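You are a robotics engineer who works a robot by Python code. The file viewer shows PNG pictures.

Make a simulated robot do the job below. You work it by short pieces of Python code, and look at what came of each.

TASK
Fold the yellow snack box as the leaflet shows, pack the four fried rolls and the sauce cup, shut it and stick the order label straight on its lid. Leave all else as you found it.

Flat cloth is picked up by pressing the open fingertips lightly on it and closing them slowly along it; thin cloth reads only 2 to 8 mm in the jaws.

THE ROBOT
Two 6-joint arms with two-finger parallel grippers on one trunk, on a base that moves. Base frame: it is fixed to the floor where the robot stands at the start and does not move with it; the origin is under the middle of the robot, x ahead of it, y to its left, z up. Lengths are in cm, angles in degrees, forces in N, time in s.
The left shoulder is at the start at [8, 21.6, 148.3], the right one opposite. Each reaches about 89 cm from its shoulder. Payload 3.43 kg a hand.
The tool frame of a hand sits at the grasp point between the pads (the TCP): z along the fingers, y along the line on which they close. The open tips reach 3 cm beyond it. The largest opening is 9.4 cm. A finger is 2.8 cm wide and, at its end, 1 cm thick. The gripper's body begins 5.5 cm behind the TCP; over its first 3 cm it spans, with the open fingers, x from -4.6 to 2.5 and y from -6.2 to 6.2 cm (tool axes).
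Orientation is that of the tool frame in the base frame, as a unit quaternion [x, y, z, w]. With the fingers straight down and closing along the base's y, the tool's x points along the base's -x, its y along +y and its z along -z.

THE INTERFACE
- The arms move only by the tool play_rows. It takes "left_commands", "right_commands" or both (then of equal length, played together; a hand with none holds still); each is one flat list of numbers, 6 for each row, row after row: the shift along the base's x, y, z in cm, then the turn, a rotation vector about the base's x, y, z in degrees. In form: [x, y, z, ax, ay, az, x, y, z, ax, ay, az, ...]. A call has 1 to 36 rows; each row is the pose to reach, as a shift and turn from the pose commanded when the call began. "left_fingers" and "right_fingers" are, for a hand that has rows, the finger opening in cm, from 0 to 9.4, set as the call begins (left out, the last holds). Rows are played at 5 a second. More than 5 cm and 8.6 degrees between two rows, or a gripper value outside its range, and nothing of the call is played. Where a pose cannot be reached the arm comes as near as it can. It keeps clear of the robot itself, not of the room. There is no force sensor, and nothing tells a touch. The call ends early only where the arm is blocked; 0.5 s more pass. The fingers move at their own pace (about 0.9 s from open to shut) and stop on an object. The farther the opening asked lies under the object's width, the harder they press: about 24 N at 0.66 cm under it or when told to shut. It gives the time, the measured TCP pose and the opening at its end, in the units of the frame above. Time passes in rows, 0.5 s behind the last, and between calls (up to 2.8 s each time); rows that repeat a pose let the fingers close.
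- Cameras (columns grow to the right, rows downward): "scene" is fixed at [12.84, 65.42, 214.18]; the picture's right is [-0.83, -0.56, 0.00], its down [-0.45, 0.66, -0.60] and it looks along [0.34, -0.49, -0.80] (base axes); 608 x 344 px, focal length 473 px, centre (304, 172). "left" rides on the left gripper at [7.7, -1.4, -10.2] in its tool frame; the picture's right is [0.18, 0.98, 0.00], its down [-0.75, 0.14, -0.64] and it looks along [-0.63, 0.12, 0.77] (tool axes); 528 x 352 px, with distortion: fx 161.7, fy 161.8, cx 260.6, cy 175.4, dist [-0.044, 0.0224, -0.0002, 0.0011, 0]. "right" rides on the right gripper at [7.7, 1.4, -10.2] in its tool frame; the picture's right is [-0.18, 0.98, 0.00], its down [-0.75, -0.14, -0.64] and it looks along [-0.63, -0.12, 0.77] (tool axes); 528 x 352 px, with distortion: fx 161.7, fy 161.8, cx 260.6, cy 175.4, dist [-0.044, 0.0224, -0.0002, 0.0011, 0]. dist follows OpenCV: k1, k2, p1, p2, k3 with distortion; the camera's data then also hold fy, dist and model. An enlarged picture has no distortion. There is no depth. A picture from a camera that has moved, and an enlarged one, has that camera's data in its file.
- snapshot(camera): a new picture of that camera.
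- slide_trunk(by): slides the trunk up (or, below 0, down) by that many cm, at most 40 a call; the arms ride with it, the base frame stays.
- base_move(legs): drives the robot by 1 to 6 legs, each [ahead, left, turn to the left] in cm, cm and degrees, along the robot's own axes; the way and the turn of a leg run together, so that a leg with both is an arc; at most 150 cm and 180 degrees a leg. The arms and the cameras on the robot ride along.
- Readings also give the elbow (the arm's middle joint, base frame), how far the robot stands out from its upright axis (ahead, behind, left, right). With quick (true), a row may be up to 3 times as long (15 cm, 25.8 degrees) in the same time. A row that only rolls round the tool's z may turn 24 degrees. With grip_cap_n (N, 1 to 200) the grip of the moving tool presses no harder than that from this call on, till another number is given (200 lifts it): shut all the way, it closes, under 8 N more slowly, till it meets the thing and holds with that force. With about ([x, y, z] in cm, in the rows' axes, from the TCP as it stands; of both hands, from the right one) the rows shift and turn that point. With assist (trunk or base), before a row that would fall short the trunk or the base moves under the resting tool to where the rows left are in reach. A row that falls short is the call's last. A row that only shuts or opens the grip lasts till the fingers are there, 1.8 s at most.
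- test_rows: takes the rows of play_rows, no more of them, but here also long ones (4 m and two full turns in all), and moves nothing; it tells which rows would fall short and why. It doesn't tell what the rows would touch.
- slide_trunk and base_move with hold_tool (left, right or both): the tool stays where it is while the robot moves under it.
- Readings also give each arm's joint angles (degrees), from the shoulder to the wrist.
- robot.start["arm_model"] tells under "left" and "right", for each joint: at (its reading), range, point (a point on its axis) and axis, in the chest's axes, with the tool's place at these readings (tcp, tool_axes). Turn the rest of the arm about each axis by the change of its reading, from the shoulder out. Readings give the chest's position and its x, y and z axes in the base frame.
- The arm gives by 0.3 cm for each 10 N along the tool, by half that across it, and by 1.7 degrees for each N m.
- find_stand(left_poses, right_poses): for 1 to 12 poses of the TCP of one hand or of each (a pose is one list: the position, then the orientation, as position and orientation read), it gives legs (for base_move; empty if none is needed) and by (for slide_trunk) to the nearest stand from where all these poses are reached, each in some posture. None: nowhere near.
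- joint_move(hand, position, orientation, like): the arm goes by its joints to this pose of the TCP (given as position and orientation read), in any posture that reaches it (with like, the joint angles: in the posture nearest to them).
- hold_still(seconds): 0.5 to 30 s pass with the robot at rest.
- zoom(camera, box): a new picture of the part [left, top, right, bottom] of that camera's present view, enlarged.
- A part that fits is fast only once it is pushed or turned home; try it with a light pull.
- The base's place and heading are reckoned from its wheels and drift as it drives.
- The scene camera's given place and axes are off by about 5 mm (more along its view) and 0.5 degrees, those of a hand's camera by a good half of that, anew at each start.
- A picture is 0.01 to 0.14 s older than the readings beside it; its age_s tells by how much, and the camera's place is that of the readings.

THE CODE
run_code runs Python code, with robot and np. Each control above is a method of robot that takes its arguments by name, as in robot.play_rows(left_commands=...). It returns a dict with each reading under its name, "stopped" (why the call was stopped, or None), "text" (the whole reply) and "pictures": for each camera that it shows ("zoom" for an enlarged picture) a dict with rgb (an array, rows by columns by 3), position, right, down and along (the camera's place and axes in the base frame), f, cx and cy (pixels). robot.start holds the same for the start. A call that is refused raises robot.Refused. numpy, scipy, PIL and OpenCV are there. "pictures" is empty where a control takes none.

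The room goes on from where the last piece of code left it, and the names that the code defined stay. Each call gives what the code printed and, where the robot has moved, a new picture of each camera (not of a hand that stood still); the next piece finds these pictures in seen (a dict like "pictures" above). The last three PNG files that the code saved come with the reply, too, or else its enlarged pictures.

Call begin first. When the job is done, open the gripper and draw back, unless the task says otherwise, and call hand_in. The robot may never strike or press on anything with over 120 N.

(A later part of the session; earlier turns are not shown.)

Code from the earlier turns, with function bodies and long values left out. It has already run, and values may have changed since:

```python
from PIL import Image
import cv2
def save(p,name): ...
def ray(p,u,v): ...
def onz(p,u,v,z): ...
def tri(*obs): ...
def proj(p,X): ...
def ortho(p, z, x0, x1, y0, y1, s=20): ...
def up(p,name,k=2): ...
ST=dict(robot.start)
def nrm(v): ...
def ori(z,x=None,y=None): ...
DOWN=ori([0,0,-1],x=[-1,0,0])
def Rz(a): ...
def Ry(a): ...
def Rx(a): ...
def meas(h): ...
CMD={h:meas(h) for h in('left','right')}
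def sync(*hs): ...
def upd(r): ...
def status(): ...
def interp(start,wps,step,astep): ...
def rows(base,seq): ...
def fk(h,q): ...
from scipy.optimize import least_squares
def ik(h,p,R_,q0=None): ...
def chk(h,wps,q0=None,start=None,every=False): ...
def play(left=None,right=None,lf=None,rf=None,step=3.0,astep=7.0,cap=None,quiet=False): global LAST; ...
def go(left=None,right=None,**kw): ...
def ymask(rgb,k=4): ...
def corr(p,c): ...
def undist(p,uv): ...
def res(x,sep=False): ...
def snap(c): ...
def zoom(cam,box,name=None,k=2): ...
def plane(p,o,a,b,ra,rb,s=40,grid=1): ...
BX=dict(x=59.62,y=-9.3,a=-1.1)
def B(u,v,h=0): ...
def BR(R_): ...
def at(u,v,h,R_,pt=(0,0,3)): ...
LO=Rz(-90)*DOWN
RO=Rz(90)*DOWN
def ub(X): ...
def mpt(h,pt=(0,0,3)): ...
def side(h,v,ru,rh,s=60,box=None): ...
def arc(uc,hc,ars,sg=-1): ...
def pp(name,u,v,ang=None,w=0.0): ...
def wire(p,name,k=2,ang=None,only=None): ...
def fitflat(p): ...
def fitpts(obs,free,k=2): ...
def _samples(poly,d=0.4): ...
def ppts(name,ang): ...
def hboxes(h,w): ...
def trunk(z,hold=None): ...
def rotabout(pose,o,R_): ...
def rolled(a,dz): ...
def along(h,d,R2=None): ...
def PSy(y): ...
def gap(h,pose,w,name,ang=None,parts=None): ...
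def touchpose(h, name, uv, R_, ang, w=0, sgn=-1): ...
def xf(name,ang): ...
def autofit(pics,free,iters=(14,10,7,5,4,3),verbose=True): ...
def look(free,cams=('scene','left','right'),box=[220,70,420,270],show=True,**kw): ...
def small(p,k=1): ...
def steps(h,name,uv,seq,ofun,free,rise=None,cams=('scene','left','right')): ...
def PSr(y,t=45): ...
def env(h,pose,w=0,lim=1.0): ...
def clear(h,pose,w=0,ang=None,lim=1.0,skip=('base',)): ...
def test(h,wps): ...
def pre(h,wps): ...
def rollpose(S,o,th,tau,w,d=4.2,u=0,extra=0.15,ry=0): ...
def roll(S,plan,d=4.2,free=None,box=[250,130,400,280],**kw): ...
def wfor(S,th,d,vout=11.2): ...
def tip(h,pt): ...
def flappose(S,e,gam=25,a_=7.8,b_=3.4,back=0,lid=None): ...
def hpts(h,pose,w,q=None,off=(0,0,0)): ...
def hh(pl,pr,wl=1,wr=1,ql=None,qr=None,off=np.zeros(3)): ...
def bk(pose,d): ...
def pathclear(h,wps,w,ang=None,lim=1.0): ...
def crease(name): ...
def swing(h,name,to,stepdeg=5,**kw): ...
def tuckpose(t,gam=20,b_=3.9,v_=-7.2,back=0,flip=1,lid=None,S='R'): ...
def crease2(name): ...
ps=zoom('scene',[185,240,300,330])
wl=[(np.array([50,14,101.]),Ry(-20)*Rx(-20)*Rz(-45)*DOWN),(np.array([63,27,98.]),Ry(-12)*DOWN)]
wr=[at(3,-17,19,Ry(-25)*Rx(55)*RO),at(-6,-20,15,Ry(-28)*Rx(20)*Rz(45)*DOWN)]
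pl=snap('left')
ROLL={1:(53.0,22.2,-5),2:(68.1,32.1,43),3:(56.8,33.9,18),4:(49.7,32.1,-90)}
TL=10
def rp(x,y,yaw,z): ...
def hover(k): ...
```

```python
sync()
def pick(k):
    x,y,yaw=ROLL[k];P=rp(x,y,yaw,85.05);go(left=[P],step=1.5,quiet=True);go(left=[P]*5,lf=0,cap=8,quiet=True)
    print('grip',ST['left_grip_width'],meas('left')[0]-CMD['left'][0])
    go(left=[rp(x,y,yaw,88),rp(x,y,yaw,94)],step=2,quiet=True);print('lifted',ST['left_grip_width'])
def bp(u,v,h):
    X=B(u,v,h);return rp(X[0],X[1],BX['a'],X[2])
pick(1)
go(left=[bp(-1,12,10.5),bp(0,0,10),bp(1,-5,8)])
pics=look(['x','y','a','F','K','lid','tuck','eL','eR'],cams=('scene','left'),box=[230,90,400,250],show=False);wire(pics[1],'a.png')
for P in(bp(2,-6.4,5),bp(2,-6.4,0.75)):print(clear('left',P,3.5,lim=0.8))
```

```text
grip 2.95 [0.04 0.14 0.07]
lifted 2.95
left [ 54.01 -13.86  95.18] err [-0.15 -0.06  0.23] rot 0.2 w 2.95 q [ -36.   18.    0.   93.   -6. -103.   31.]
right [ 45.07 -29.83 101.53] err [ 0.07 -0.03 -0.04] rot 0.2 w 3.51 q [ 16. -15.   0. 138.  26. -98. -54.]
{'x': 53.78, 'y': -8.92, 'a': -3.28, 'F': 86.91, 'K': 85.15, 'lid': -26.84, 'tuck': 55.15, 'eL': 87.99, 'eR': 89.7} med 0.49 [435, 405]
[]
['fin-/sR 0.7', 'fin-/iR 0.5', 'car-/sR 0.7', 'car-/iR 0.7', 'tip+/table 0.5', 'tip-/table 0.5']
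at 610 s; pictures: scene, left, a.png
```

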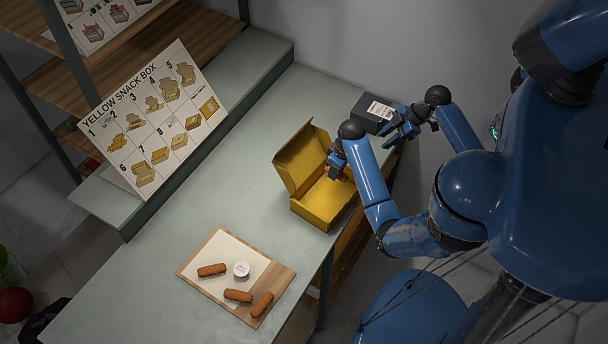

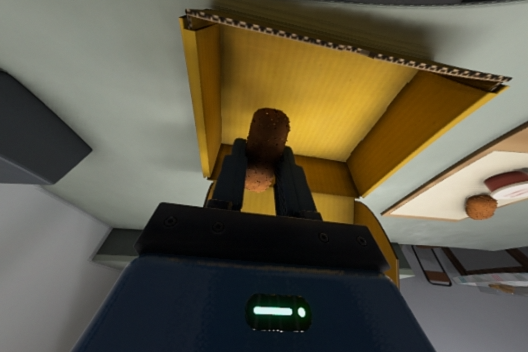

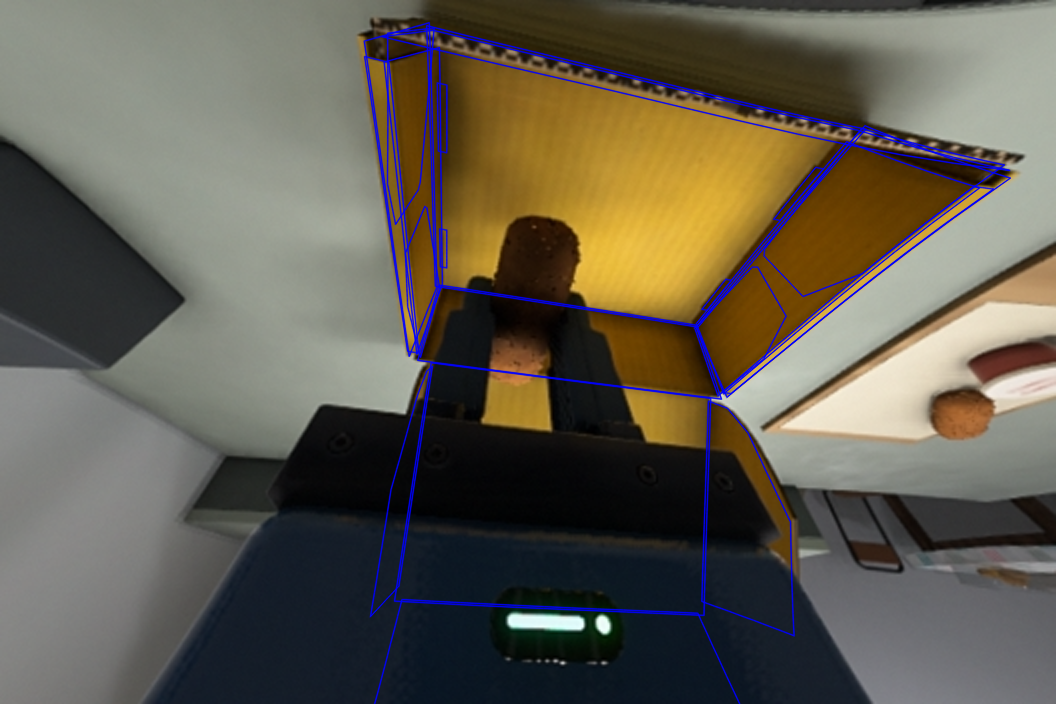

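```python
def place(u,v,v2=None,w=3.5):
    go(left=[bp(u,v,5.5)],quiet=True);go(left=[bp(u,v,1.1 if v2 is not None else 0.9)],step=1.0,quiet=True)
    if v2 is not None: go(left=[bp(u,v2,1.1),bp(u,v2,0.9)],step=0.3,quiet=True);v=v2
    print('down',tip('left',(0,0,3)),meas('left')[0]-CMD['left'][0])
    go(left=[CMD['left']]*3,lf=w,quiet=True)
    go(left=[bp(u,v,4.5)],step=1.0,quiet=True);go(left=[bp(u-1,v*0.8,9.5)],quiet=True)
    pics=look(['x','y','a','K','lid','tuck'],cams=('scene','left'),box=[230,90,400,250],show=False)
    Image.fromarray(boxview(pics[1])).save('b.png');return pics
def boxview(p,h=1.75,s=36):
    return plane(p,B(0,0,h),B(0,-1,h)-B(0,0,h),B(-1,0,h)-B(0,0,h),(-12,12),(-9,9),s=s,grid=2)
place(2.0,-6.6)
go(left=[bp(-1,12,11),rp(55,28,10,94.5)],quiet=True)
p=hover(3)
```

```text
down [ 2.12 -6.51  0.98] [-0.04  0.09  0.08]
{'x': 53.84, 'y': -8.95, 'a': -3.32, 'K': 85.19, 'lid': -26.76, 'tuck': 55.33} med 0.49 [440, 410]
left [56.55 33.9  93.62] err [0.1  0.11 0.17] rot 0.3 w 5.56 q [  26.   15.    0.   95.    2. -100.   -8.]
right [ 45.06 -29.75 101.55] err [ 0.06  0.05 -0.02] rot 0.0 w 3.51 q [ 16. -15.   0. 138.  26. -98. -54.]
at 620 s; pictures: scene, left, b.png, a.png
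```

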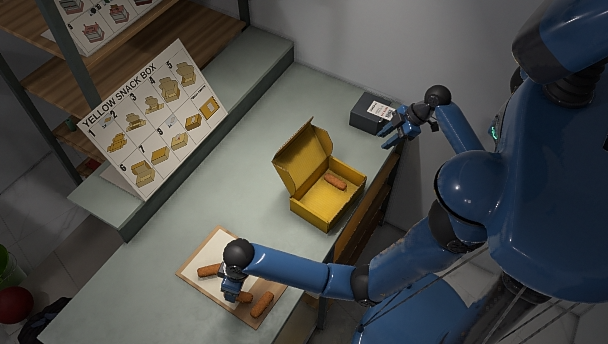

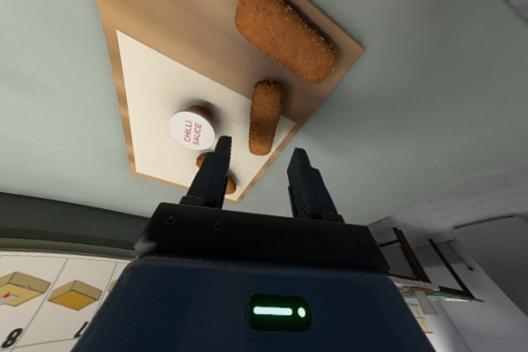

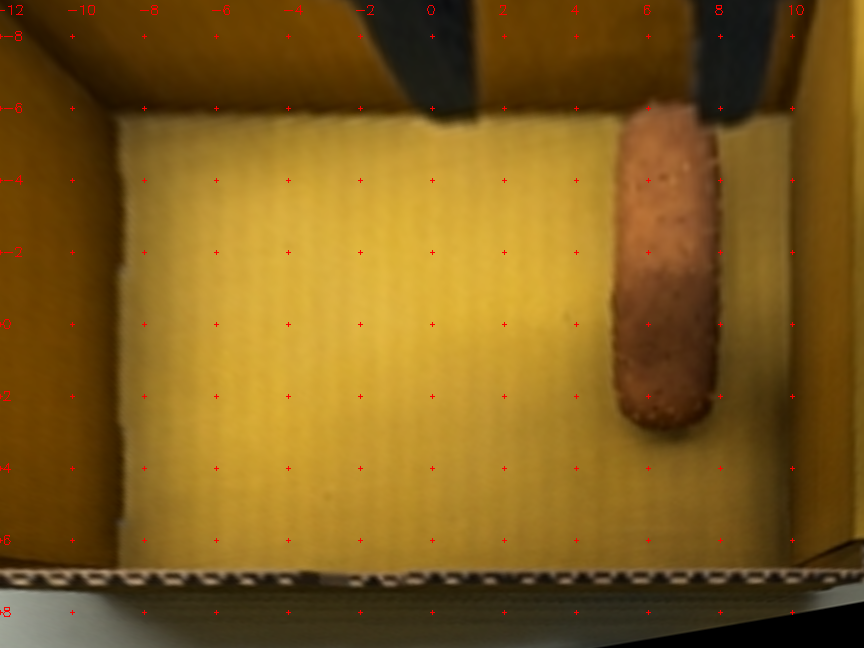

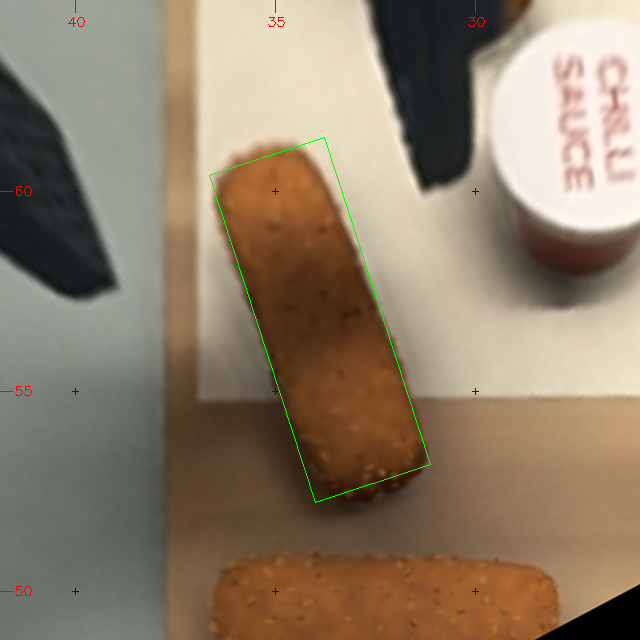

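```python
ROLL[3]=(56.6,33.95,18)
pick(3)
go(left=[bp(-1,12,10.5),bp(1,-1,10),bp(2.2,-2.2,8)],quiet=True)
place(2.2,-2.2,-3.35)
go(left=[bp(-1,12,11),rp(60,28,25,94.5)],quiet=True)
p=hover(2)
```

```text
grip 2.94 [-0.    0.02  0.21]
lifted 2.94
down [ 2.36 -3.38  1.1 ] [ 0.01 -0.02  0.2 ]
{'x': 53.81, 'y': -8.9, 'a': -3.49, 'K': 85.52, 'lid': -27.28, 'tuck': 55.22} med 0.51 [396, 409]
left [67.78 31.99 93.51] err [-0.05  0.14  0.06] rot 0.2 w 5.56 q [ 18.  32.   0.  69.  -4. -91.  25.]
right [ 45.09 -29.67 101.58] err [0.09 0.13 0.01] rot 0.0 w 3.51 q [ 16. -15.   0. 138.  26. -98. -54.]
at 641 s; pictures: scene, left, b.png, a.png
```

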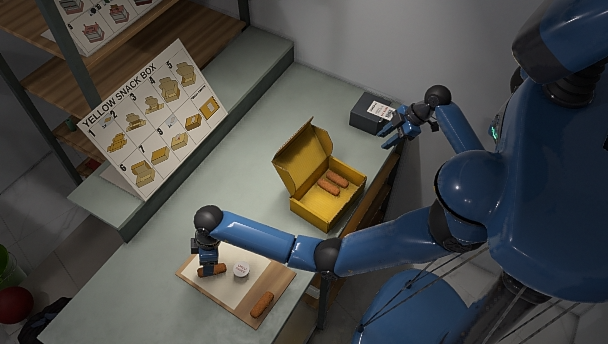

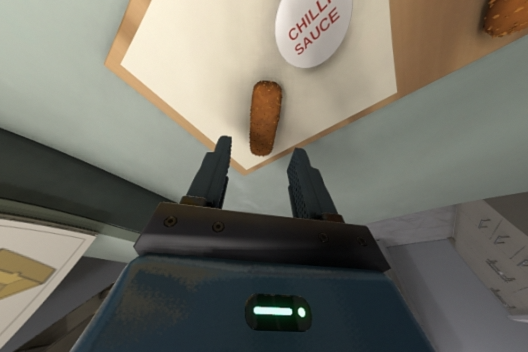

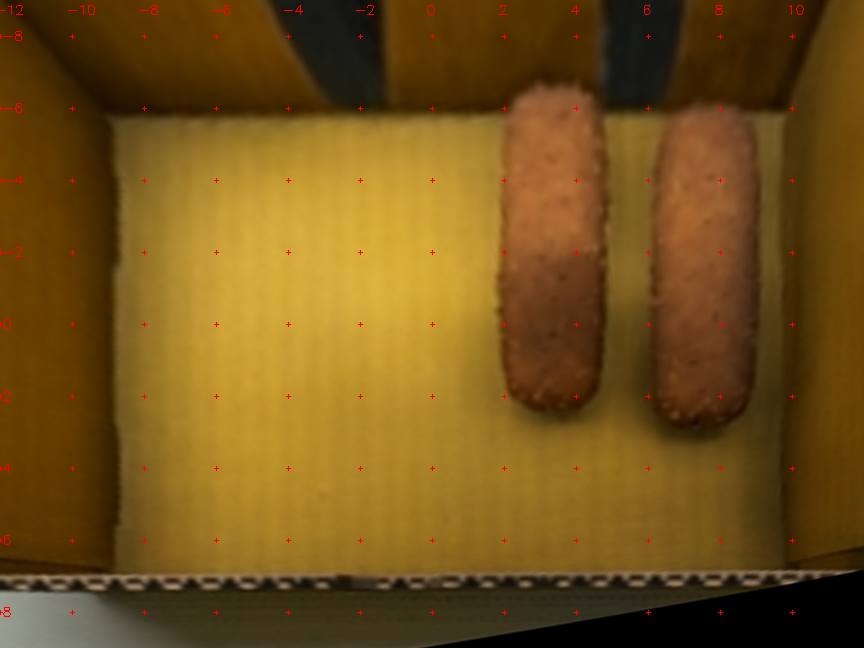

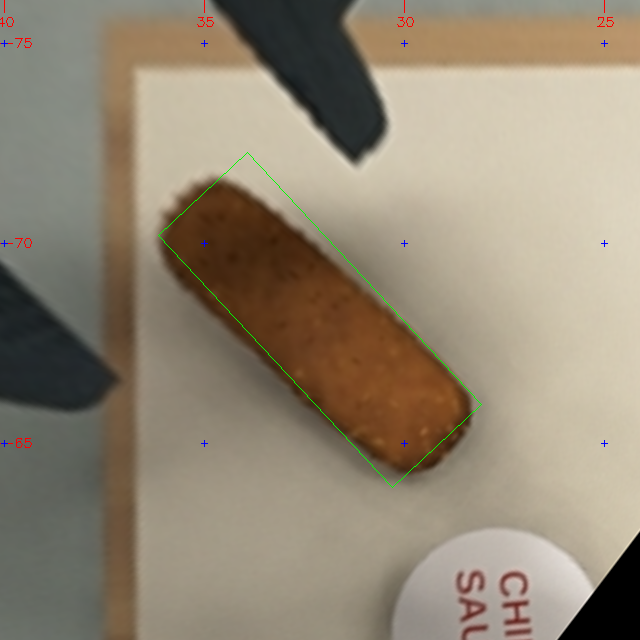

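```python
ROLL[2]=(67.9,32.15,45.5)
pick(2)
go(left=[rp(57,14,10,94.5),bp(1,3,10),bp(2.1,1.1,8)],quiet=True)
place(2.1,1.1,-0.25)
go(left=[bp(-1,12,11),rp(51,26,-60,94)],quiet=True)
p=hover(4)
```

```text
grip 2.95 [-0.06 -0.08  0.03]
lifted 2.95
down [ 2.27 -0.28  1.09] [ 0.01 -0.04  0.19]
{'x': 53.86, 'y': -8.82, 'a': -3.35, 'K': 85.5, 'lid': -25.93, 'tuck': 52.58} med 0.47 [357, 391]
PRECHECK
  left
  (array([51.2, 22.5, 97.1]), array([  19.,    6.,    0.,  113.,   10., -115.,  -64.]), 0.11)
  (array([51. , 24.4, 97. ]), array([  22.,    7.,    0.,  112.,   11., -115.,  -72.]), 0.37)
  (array([50.8, 26.3, 97. ]), array([  25.,    8.,    0.,  110.,   11., -115.,  -79.]), 0.62)
Traceback (most recent call last):
  File "code135", line 5, in <module>
    go(left=[bp(-1,12,11),rp(51,26,-60,94)],quiet=True)
    ~~^^^^^^^^^^^^^^^^^^^^^^^^^^^^^^^^^^^^^^^^^^^^^^^^^
  File "code11", line 16, in go
    print('PRECHECK',h,*b[:3],sep='\n  ');raise RuntimeError('precheck')
                                          ^^^^^^^^^^^^^^^^^^^^^^^^^^^^^^
RuntimeError: precheck
at 658 s; pictures: scene, left, b.png
```

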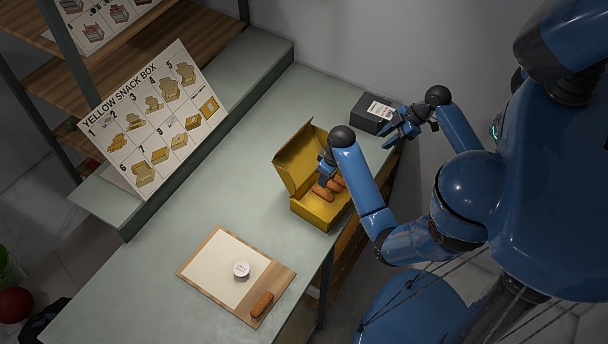

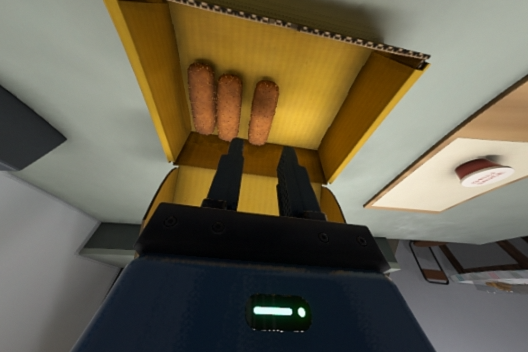

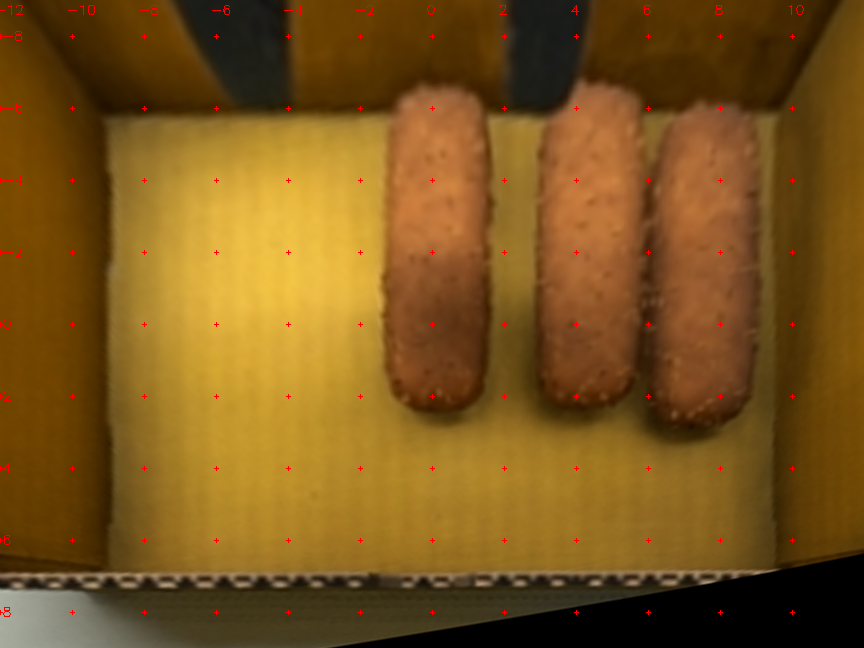

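```python
ROLL[4]=(49.6,32.2,90)
go(left=[bp(-1,12,10.5),rp(51,24,60,93)],quiet=True)
p=hover(4)
```

```text
left [49.68 32.01 93.63] err [0.08 0.17 0.18] rot 0.2 w 5.56 q [  23.    7.    0.  105.  -10. -108.   64.]
right [ 45.12 -29.67 101.58] err [0.12 0.13 0.01] rot 0.0 w 3.51 q [ 16. -15.   0. 138.  26. -98. -54.]
at 663 s; pictures: scene, left, a.png
```

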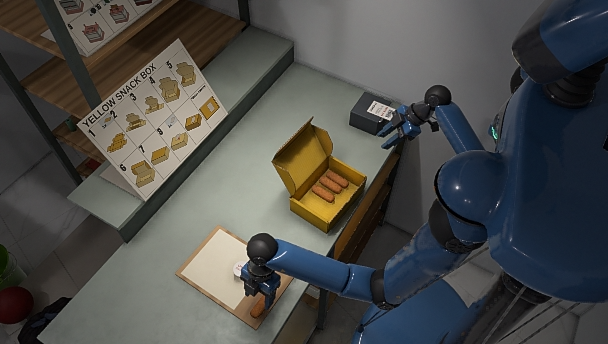

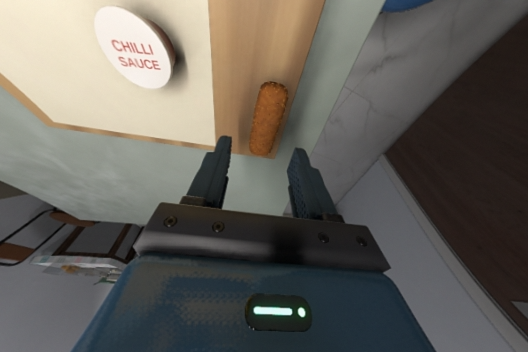

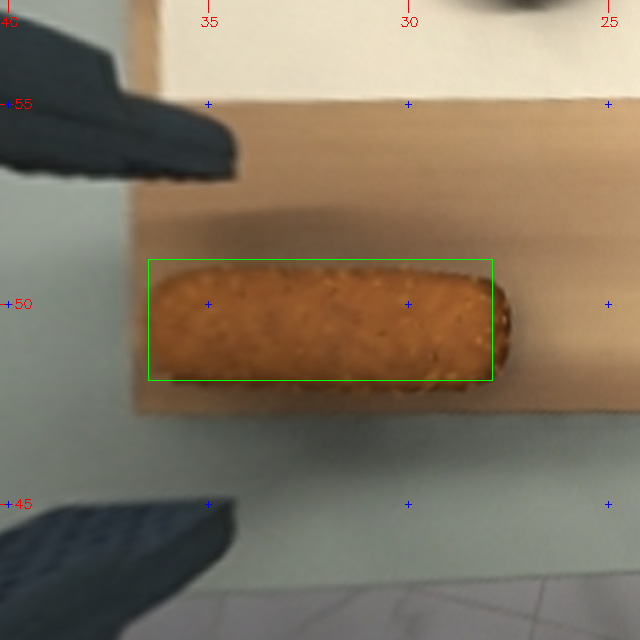

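```python
ROLL[4]=(49.35,31.85,90)
pick(4)
go(left=[rp(51,18,45,94),bp(-1,12,10.3),bp(1,5,10),bp(2.1,4.2,8)],quiet=True)
place(2.1,4.2,2.95)
```

```text
grip 2.94 [ 0.17 -0.01  0.16]
lifted 2.94
down [2.24 2.9  1.14] [-0.02 -0.03  0.24]
{'x': 53.81, 'y': -8.83, 'a': -3.28, 'K': 86.45, 'lid': -27.73, 'tuck': 53.14} med 0.36 [343, 352]
at 680 s; pictures: scene, left, b.png
```

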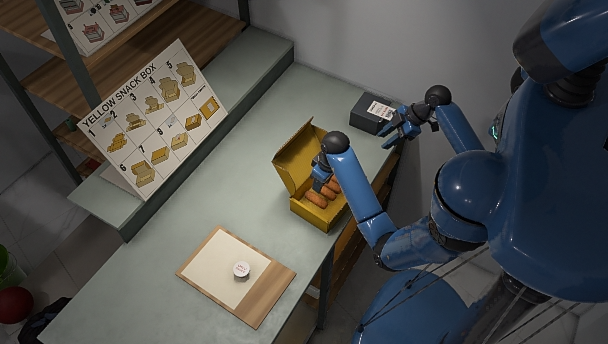

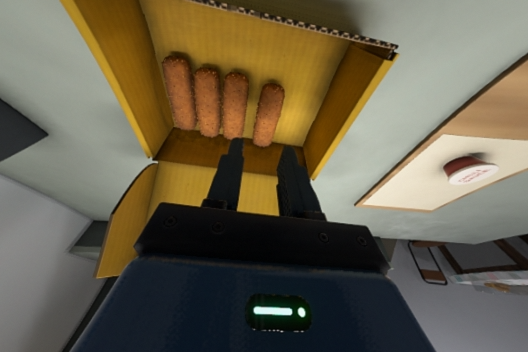

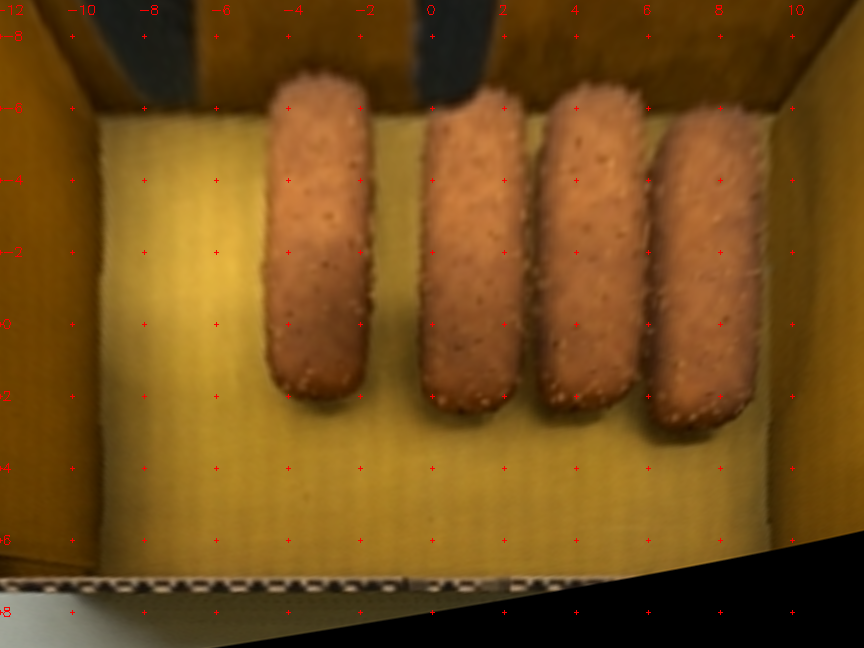

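```python
go(left=[bp(2.3,6.6,8),bp(2.3,6.6,6)],lf=0.0,quiet=True)
go(left=[bp(2.3,6.5,0.9)],step=1.2,quiet=True);print(ST['left_grip_width'])
go(left=[bp(2.3,4.35,0.9)],step=0.3)
go(left=[bp(2.3,5.2,1.0),bp(1,5,9.5)],step=1.5,quiet=True)
p=snap('left');Image.fromarray(boxview(p)).save('b.png')
RC=Rz(90)*DOWN
def cp(x,y,z,R_=None):
    R_=R_ or RC;return (np.array([x,y,z])-R_.apply([0,0,3]),R_)
RC=Ry(-12)*Rz(90)*DOWN
for R_ in (Rz(90)*DOWN,Rz(-90)*DOWN,Rz(90)*Ry(-10)*DOWN,Rz(-90)*Ry(10)*DOWN):
    for P in(cp(60.7,27.35,86,R_),cp(60.7,27.35,94.5,R_),at(-1.5,6.2,10.5,R_),at(-1.5,6.2,1.8,R_)):
        q,e=ik('left',*P);print(np.round(q),round(e,2),clear('left',P,5.4,lim=0.8))
    print()
```

```text
0.01
left [56.01 -4.39 88.05] err [0.02 0.21 0.2 ] rot 0.3 w 0.01 q [-24.  11.   0.  90.  -4. -92.  21.]
right [ 45.11 -29.67 101.58] err [0.11 0.13 0.01] rot 0.0 w 3.51 q [ 16. -15.   0. 138.  26. -98. -54.]
[ 17.  22.   0.  76.   0. -99.  73.] 0.0 ['tip+/food -2.5', 'fin+/food 0.5', 'tip-/food -2.5', 'fin-/food 0.5']
[  17.   24.    0.   88.    0. -113.   73.] 0.0 []
[ -22.   13.    0.  105.    0. -115.  109.] 1.06 []
[ -22.   11.    0.   93.    0. -103.  109.] 0.0 []

[  17.   22.    0.   76.    0.  -99. -107.] 0.0 ['tip+/food -2.5', 'fin+/food 0.5', 'tip-/food -2.5', 'fin-/food 0.5']
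[  17.   24.    0.   88.    0. -113. -107.] 0.0 []
[ -22.   13.    0.  105.    0. -115.  -71.] 1.06 []
[ -22.   11.    0.   93.    0. -103.  -71.] 0.0 []

[ 12.  20.   0.  78. -10. -97.  77.] 0.0 ['tip+/food -2.7', 'fin+/food 0.2', 'tip-/food -2.7', 'fin-/food 0.2']
[  12.   23.    0.   90.  -10. -111.   74.] 0.0 []
[ -27.   14.    0.  102.  -11. -115.  109.] 1.85 []
[ -27.   13.    0.   89.   -9. -106.  112.] 0.0 []

[  12.   20.    0.   78.  -10.  -97. -103.] 0.0 ['tip+/food -2.7', 'fin+/food 0.2', 'tip-/food -2.7', 'fin-/food 0.2']
[  12.   23.    0.   90.  -10. -111. -106.] 0.0 []
[ -27.   14.    0.  102.  -11. -115.  -71.] 1.85 []
[ -27.   13.    0.   89.   -9. -106.  -68.] 0.0 []
at 686 s; pictures: scene, left, b.png
```

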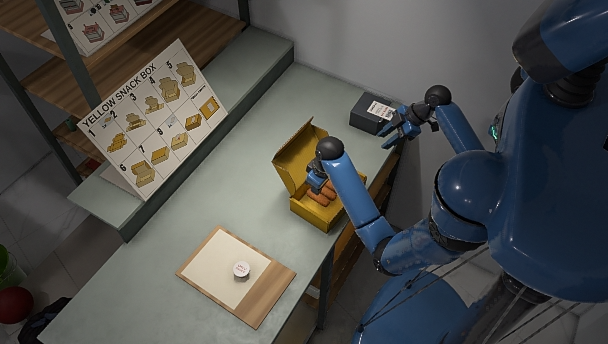

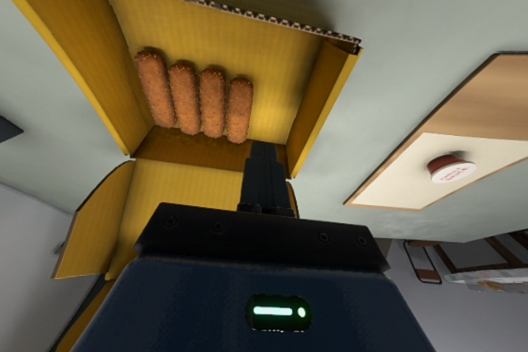

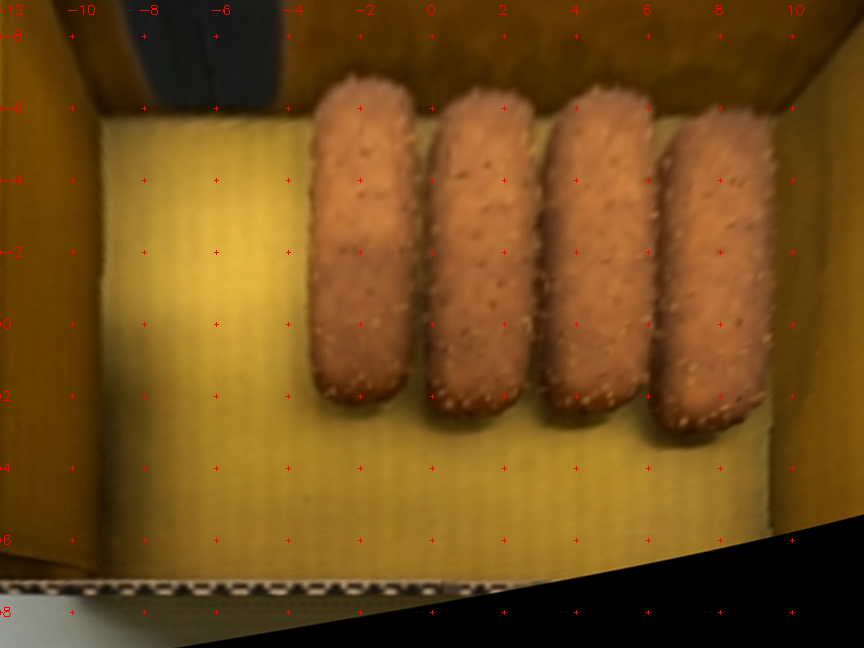

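```python
trunk(144.6)
go(left=[cp(57,14,96,Rz(-45)*Ry(-5)*DOWN),cp(60.7,27.35,92,LO)],lf=7.0)
p=snap('left');im=ortho(p,87.8,52.7,68.7,19.35,35.35,40);cv2.circle(im,(320,320),95,(0,255,0),1);Image.fromarray(im).save('a.png')
```

```text
chest [5.74, -8.27, 144.38]
left [60.79 27.4  95.11] err [0.09 0.05 0.11] rot 0.6 w 7.0 q [  17.   23.    0.   80.    0. -103. -107.]
right [ 44.99 -29.76 105.68] err [-0.03  0.01  0.04] rot 0.2 w 3.51 q [ 16. -15.   0. 138.  26. -98. -54.]
at 691 s; pictures: scene, right, left, a.png
```

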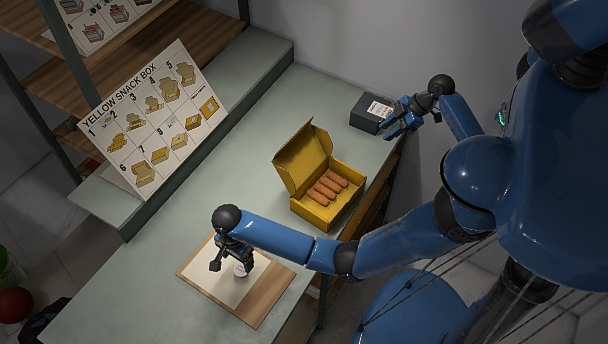

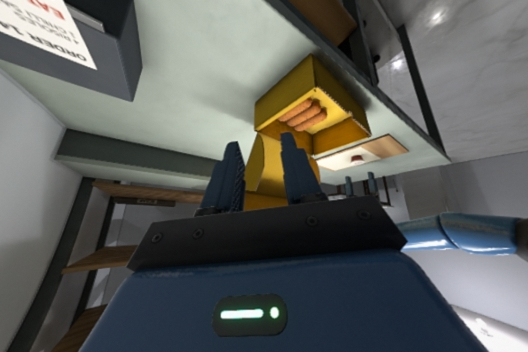

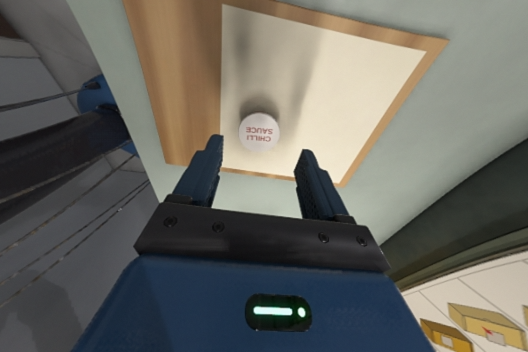

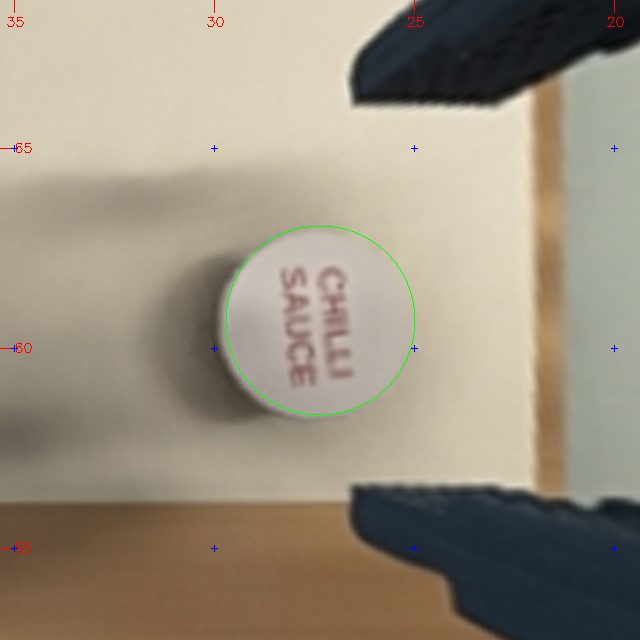

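```python
P=cp(60.55,27.4,85.9,LO);go(left=[P],step=1.5,quiet=True);go(left=[P]*6,lf=0,cap=7)
zc=meas('left')[0][2]-3
go(left=[cp(60.55,27.4,88,LO),cp(60.55,27.4,95,LO)],step=1.5,quiet=True);print(ST['left_grip_width'],zc)
p=zoom('left',[170,80,350,220],'a.png')
go(left=[at(-1.5,16,11,LO),at(-1.2,6.2,10.5,LO)],step=2)
pics=look(['x','y','a','K','lid','tuck'],cams=('scene','left'),box=[230,90,400,250],show=False);wire(pics[1],'b.png')
```

```text
left [60.55 27.31 88.87] err [ 0.   -0.09 -0.03] rot 0.4 w 0.0 q [  17.   22.    0.   69.    0.  -92. -107.]
right [ 45.13 -29.69 105.66] err [0.11 0.08 0.02] rot 0.3 w 3.51 q [ 16. -15.   0. 138.  26. -99. -53.]
0.0 85.87
left [53.15 -2.6  97.45] err [ 0.18 -0.02 -0.05] rot 0.2 w 0.0 q [ -22.   13.    0.   98.   -0. -111.  -71.]
right [ 45.16 -29.72 105.62] err [ 0.14  0.05 -0.02] rot 0.3 w 3.51 q [ 16. -15.   0. 138.  26. -99. -53.]
{'x': 53.9, 'y': -8.88, 'a': -3.33, 'K': 86.34, 'lid': -27.73, 'tuck': 54.29} med 0.50 [396, 295]
at 705 s; pictures: scene, left, a.png, b.png
```

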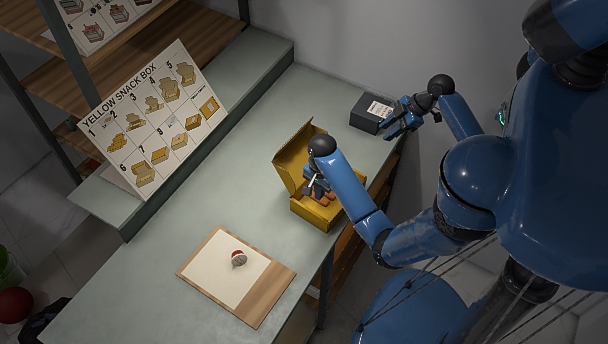

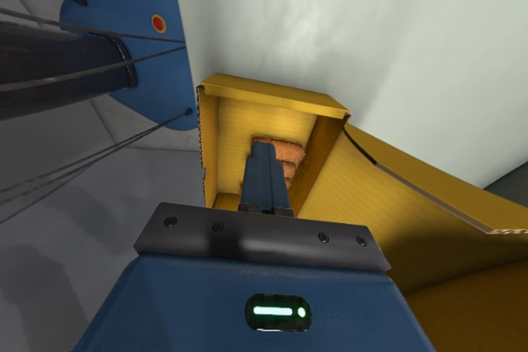

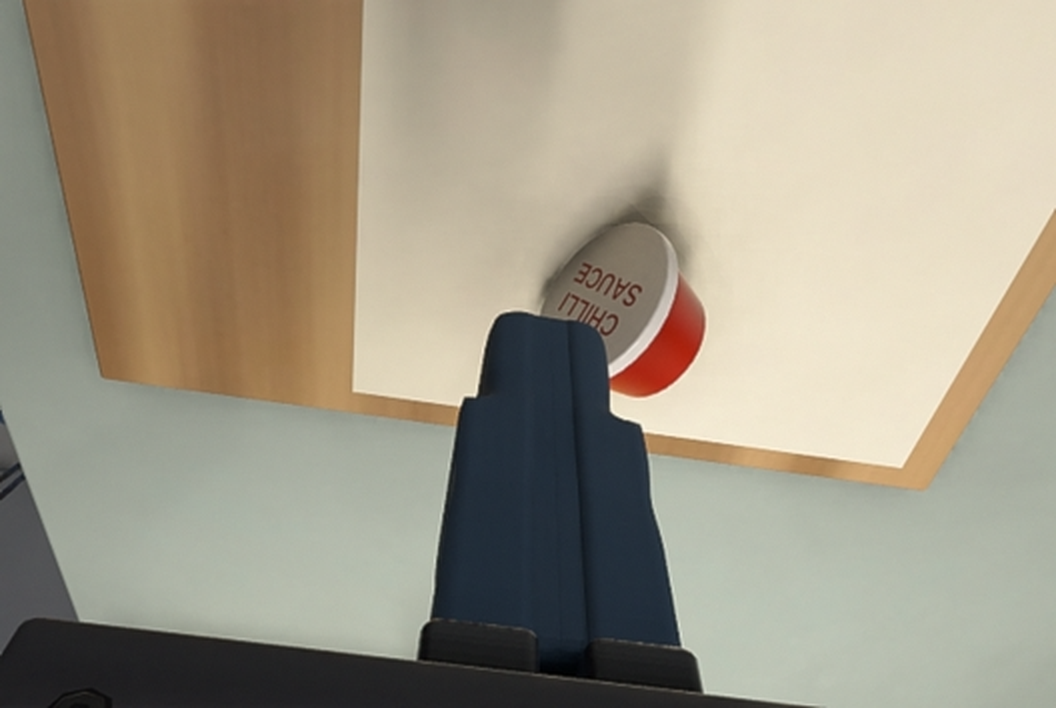

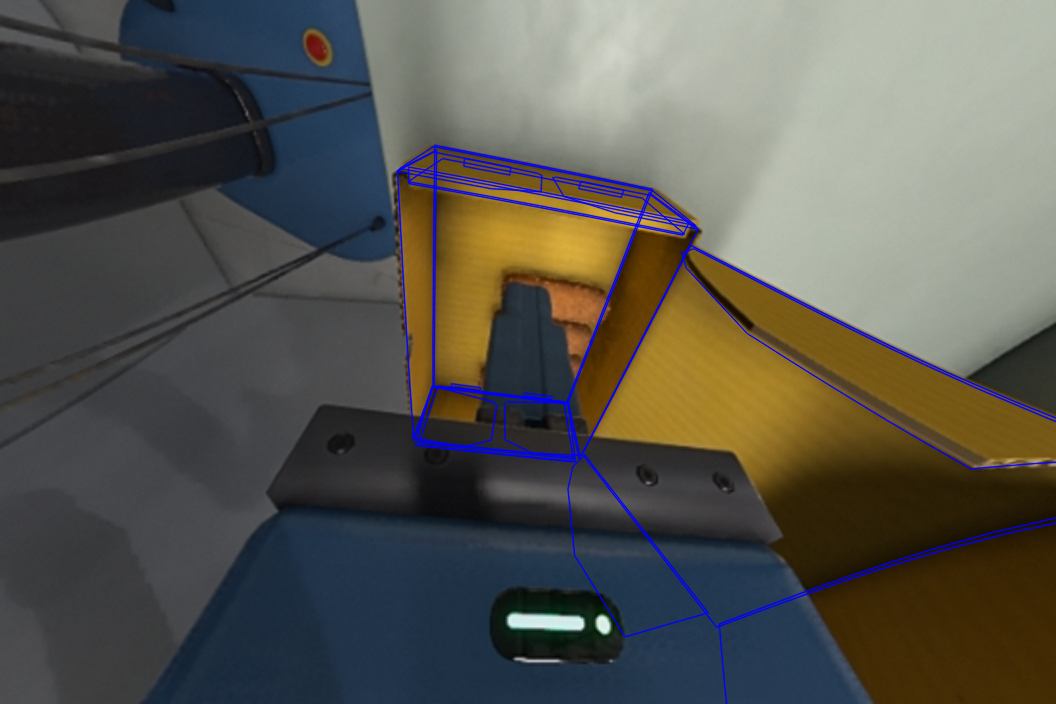

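```python
ps=zoom('scene',[222,243,256,273],'a.png')
go(left=[at(-1.5,16,11,LO),cp(63,25,93,Rz(-45)*DOWN),cp(65,25,92,DOWN)],lf=9.4)
pl=snap('left');c=np.ravel(proj(pl,np.array([63.5,25.5,86.3])));pz=zoom('left',[c[0]-66,c[1]-44,c[0]+66,c[1]+44],'b.png')
Image.fromarray(np.hstack([ortho(ps,86.4,57,71,18,32,40),ortho(pz,86.4,57,71,18,32,40)])).save('c.png')
```

```text
left [64.93 25.1  95.02] err [-0.07  0.1   0.02] rot 0.7 w 9.41 q [ 13.  29.   0.  70.   0. -99. -13.]
right [ 45.16 -29.68 105.63] err [ 0.14  0.09 -0.01] rot 0.3 w 3.51 q [ 16. -15.   0. 138.  26. -99. -53.]
at 710 s; pictures: scene, left, a.png, b.png, c.png
```

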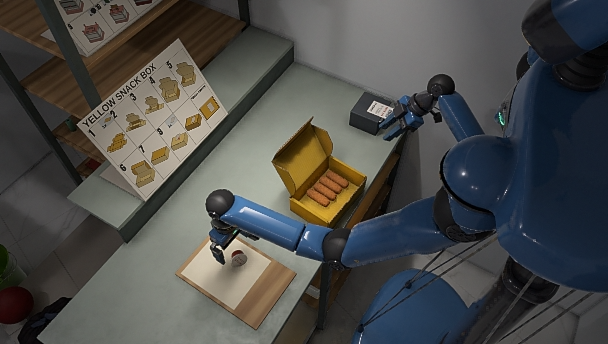

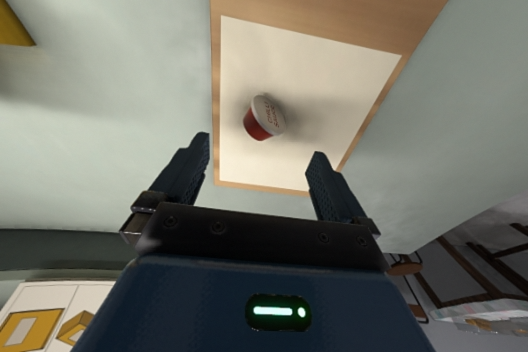

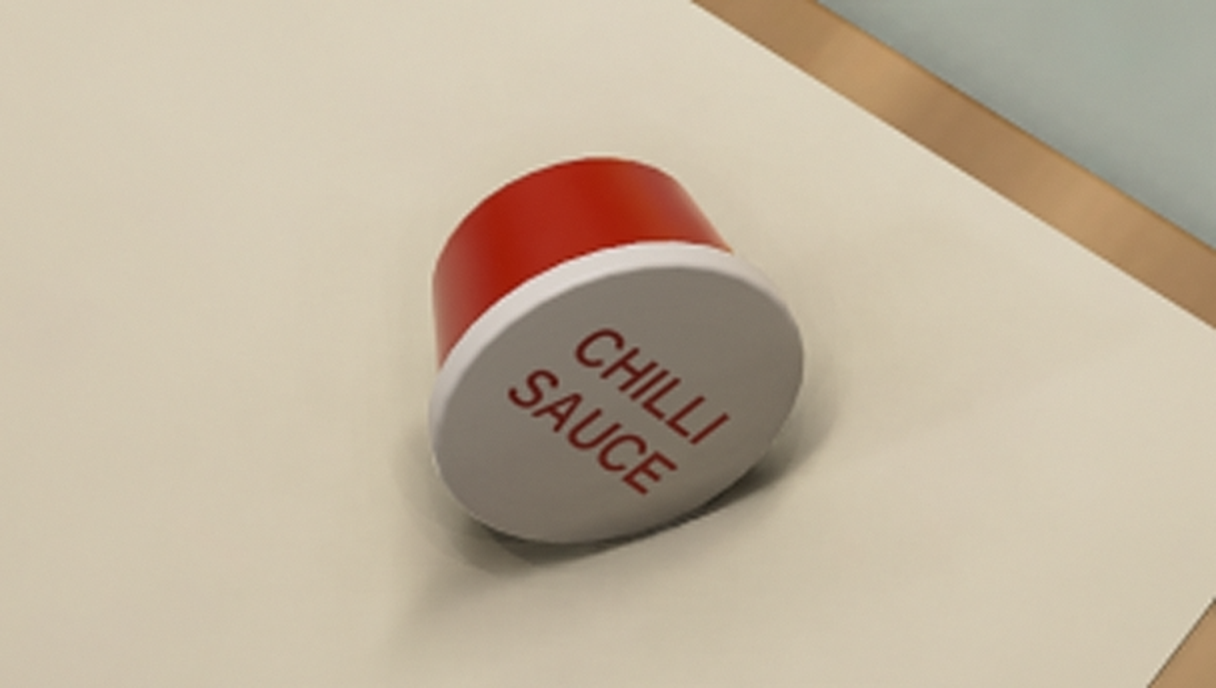

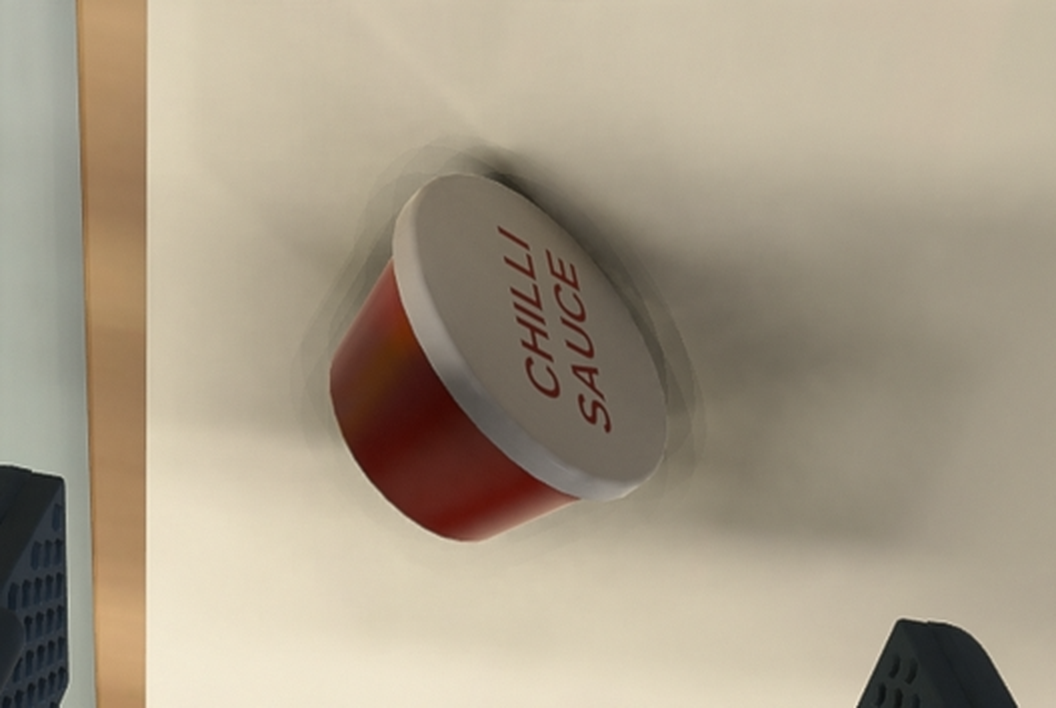

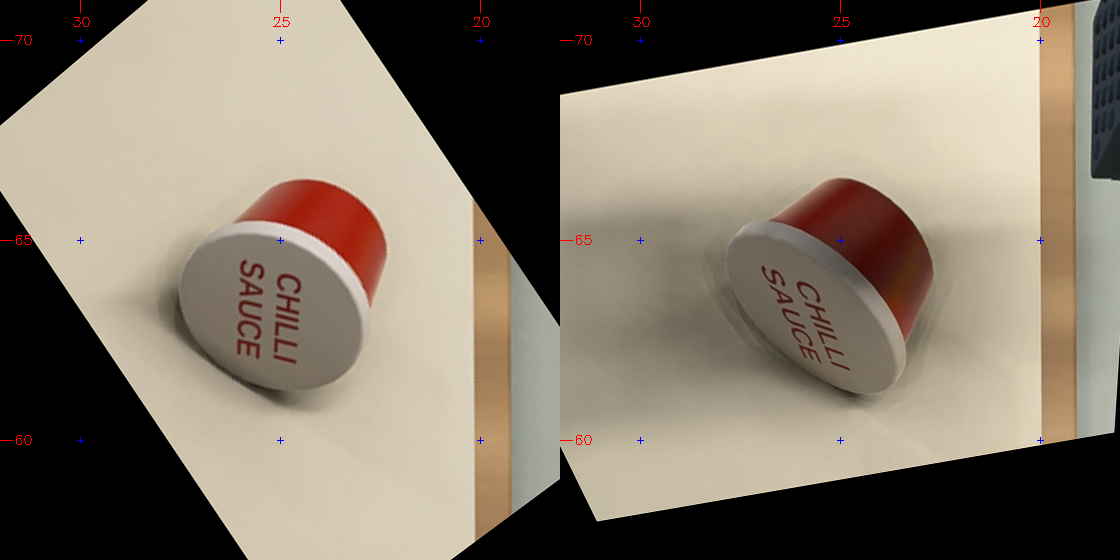

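```python
from scipy.spatial import ConvexHull
def cupmask(p):
    a=np.asarray(p['rgb']).astype(float);return a
def circ(c,ax,r,n=72):
    e1=np.cross(ax,[0,0,1.]);e1=e1/np.linalg.norm(e1) if np.linalg.norm(e1)>1e-3 else np.array([1.,0,0]);e2=np.cross(ax,e1);t=np.linspace(0,2*np.pi,n,endpoint=False)
    return c+r*(np.outer(np.cos(t),e1)+np.outer(np.sin(t),e2))
def dcurve(P,uv):
    A=P;Bq=np.roll(P,-1,0);d=Bq-A;t=np.clip(((uv[:,None]-A)*d).sum(2)/(d*d).sum(1),0,1);return np.linalg.norm(uv[:,None]-(A+t[...,None]*d),axis=2).min(1)
H2=lambda L:(np.array(L,float)+.5)/2-.5
obs=[(ps,'top',H2([(804,365),(780,440),(700,505),(570,543),(480,520),(443,440),(480,358),(560,295),(670,265),(760,290)])),
     (ps,'low',H2([(430,410),(460,345),(540,282),(660,241),(740,255)])),
     (ps,'bot',H2([(433,285),(460,225),(520,180),(600,157),(665,180)])),
     (pz,'top',H2([(470,174),(540,205),(610,290),(660,385),(662,455),(620,483),(560,462),(480,385),(422,290),(415,210)])),
     (pz,'low',H2([(392,240),(410,320),(460,405),(530,475),(595,500)])),
     (pz,'bot',H2([(330,380),(345,440),(390,500),(440,535),(470,541)]))]
def model(x):
    c=x[:3];az,el=np.radians(x[3:5]);ax=np.array([np.cos(el)*np.cos(az),np.cos(el)*np.sin(az),np.sin(el)])
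    return {'top':circ(c,ax,x[5]-0.04),'low':circ(c-ax*x[8],ax,x[5]),'bot':circ(c-ax*x[7],ax,x[6])},ax
def f(x):
    m,_=model(x);return np.concatenate([dcurve(proj(p,m[k]),uv) for p,k,uv in obs])
s=least_squares(f,[63,25.7,86.8,140,13,2.4,1.75,3.2,0.4],loss='soft_l1');print(np.round(s.x,2),np.abs(s.fun).mean());CUP=s.x
m,ax=model(s.x);print({k:round(v[:,2].min(),2) for k,v in m.items()})
ims=[]
for p in(ps,pz):
    im=np.ascontiguousarray(np.asarray(p['rgb']).astype(np.uint8))
    for k in m: cv2.polylines(im,[np.round(proj(p,m[k])).astype(np.int32)],True,(0,255,0),1)
    ims.append(im[:344])
Image.fromarray(np.hstack(ims)).save('a.png')
```

```text
[ 62.62  25.65  87.67 146.47  14.91   2.44   1.82   2.56   0.37] 1.3952213087786451
{'top': np.float64(85.35), 'low': np.float64(85.22), 'bot': np.float64(85.25)}
at 710 s; pictures: a.png
```

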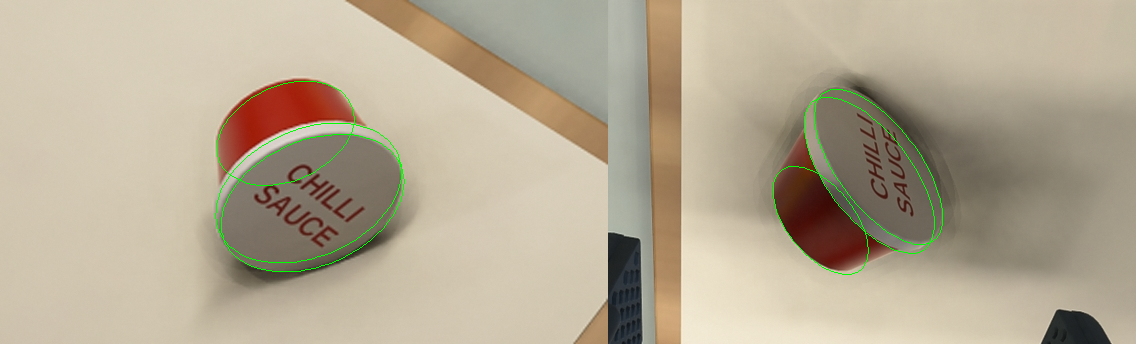

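```python
views=[pl]
az=146.5
RT=Rz(az+90)*DOWN   # closing axis along the cup's axis
go(left=[cp(61,30,91.5,Rz(25)*DOWN)],quiet=True);views.append(snap('left'))
go(left=[cp(57,30,91,Rz(56.5)*DOWN)],lf=0,cap=10,quiet=True);views.append(snap('left'))
go(left=[cp(57,31,86,Rz(56.5)*DOWN)],quiet=True)
for z in(85.5,85.2,84.9,84.6,84.4):
    go(left=[cp(57,31,z,Rz(56.5)*DOWN)],quiet=True);zz=meas('left')[0][2]-3;print(z,round(zz,2))
    if zz-z>0.35: break
go(left=[cp(58,29,91,Rz(-33.5)*DOWN)],lf=9.4,quiet=True);views.append(snap('left'))
c=np.ravel(proj(views[-1],np.array([63.5,25.2,87])));pz2=zoom('left',[c[0]-60,c[1]-40,c[0]+60,c[1]+40],'b.png')
up(views[1],'a.png');up(views[2],'c.png')
```

```text
85.5 85.52
85.2 85.24
84.9 84.89
84.6 84.88
84.4 84.88
at 720 s; pictures: scene, left, b.png, a.png, c.png
```

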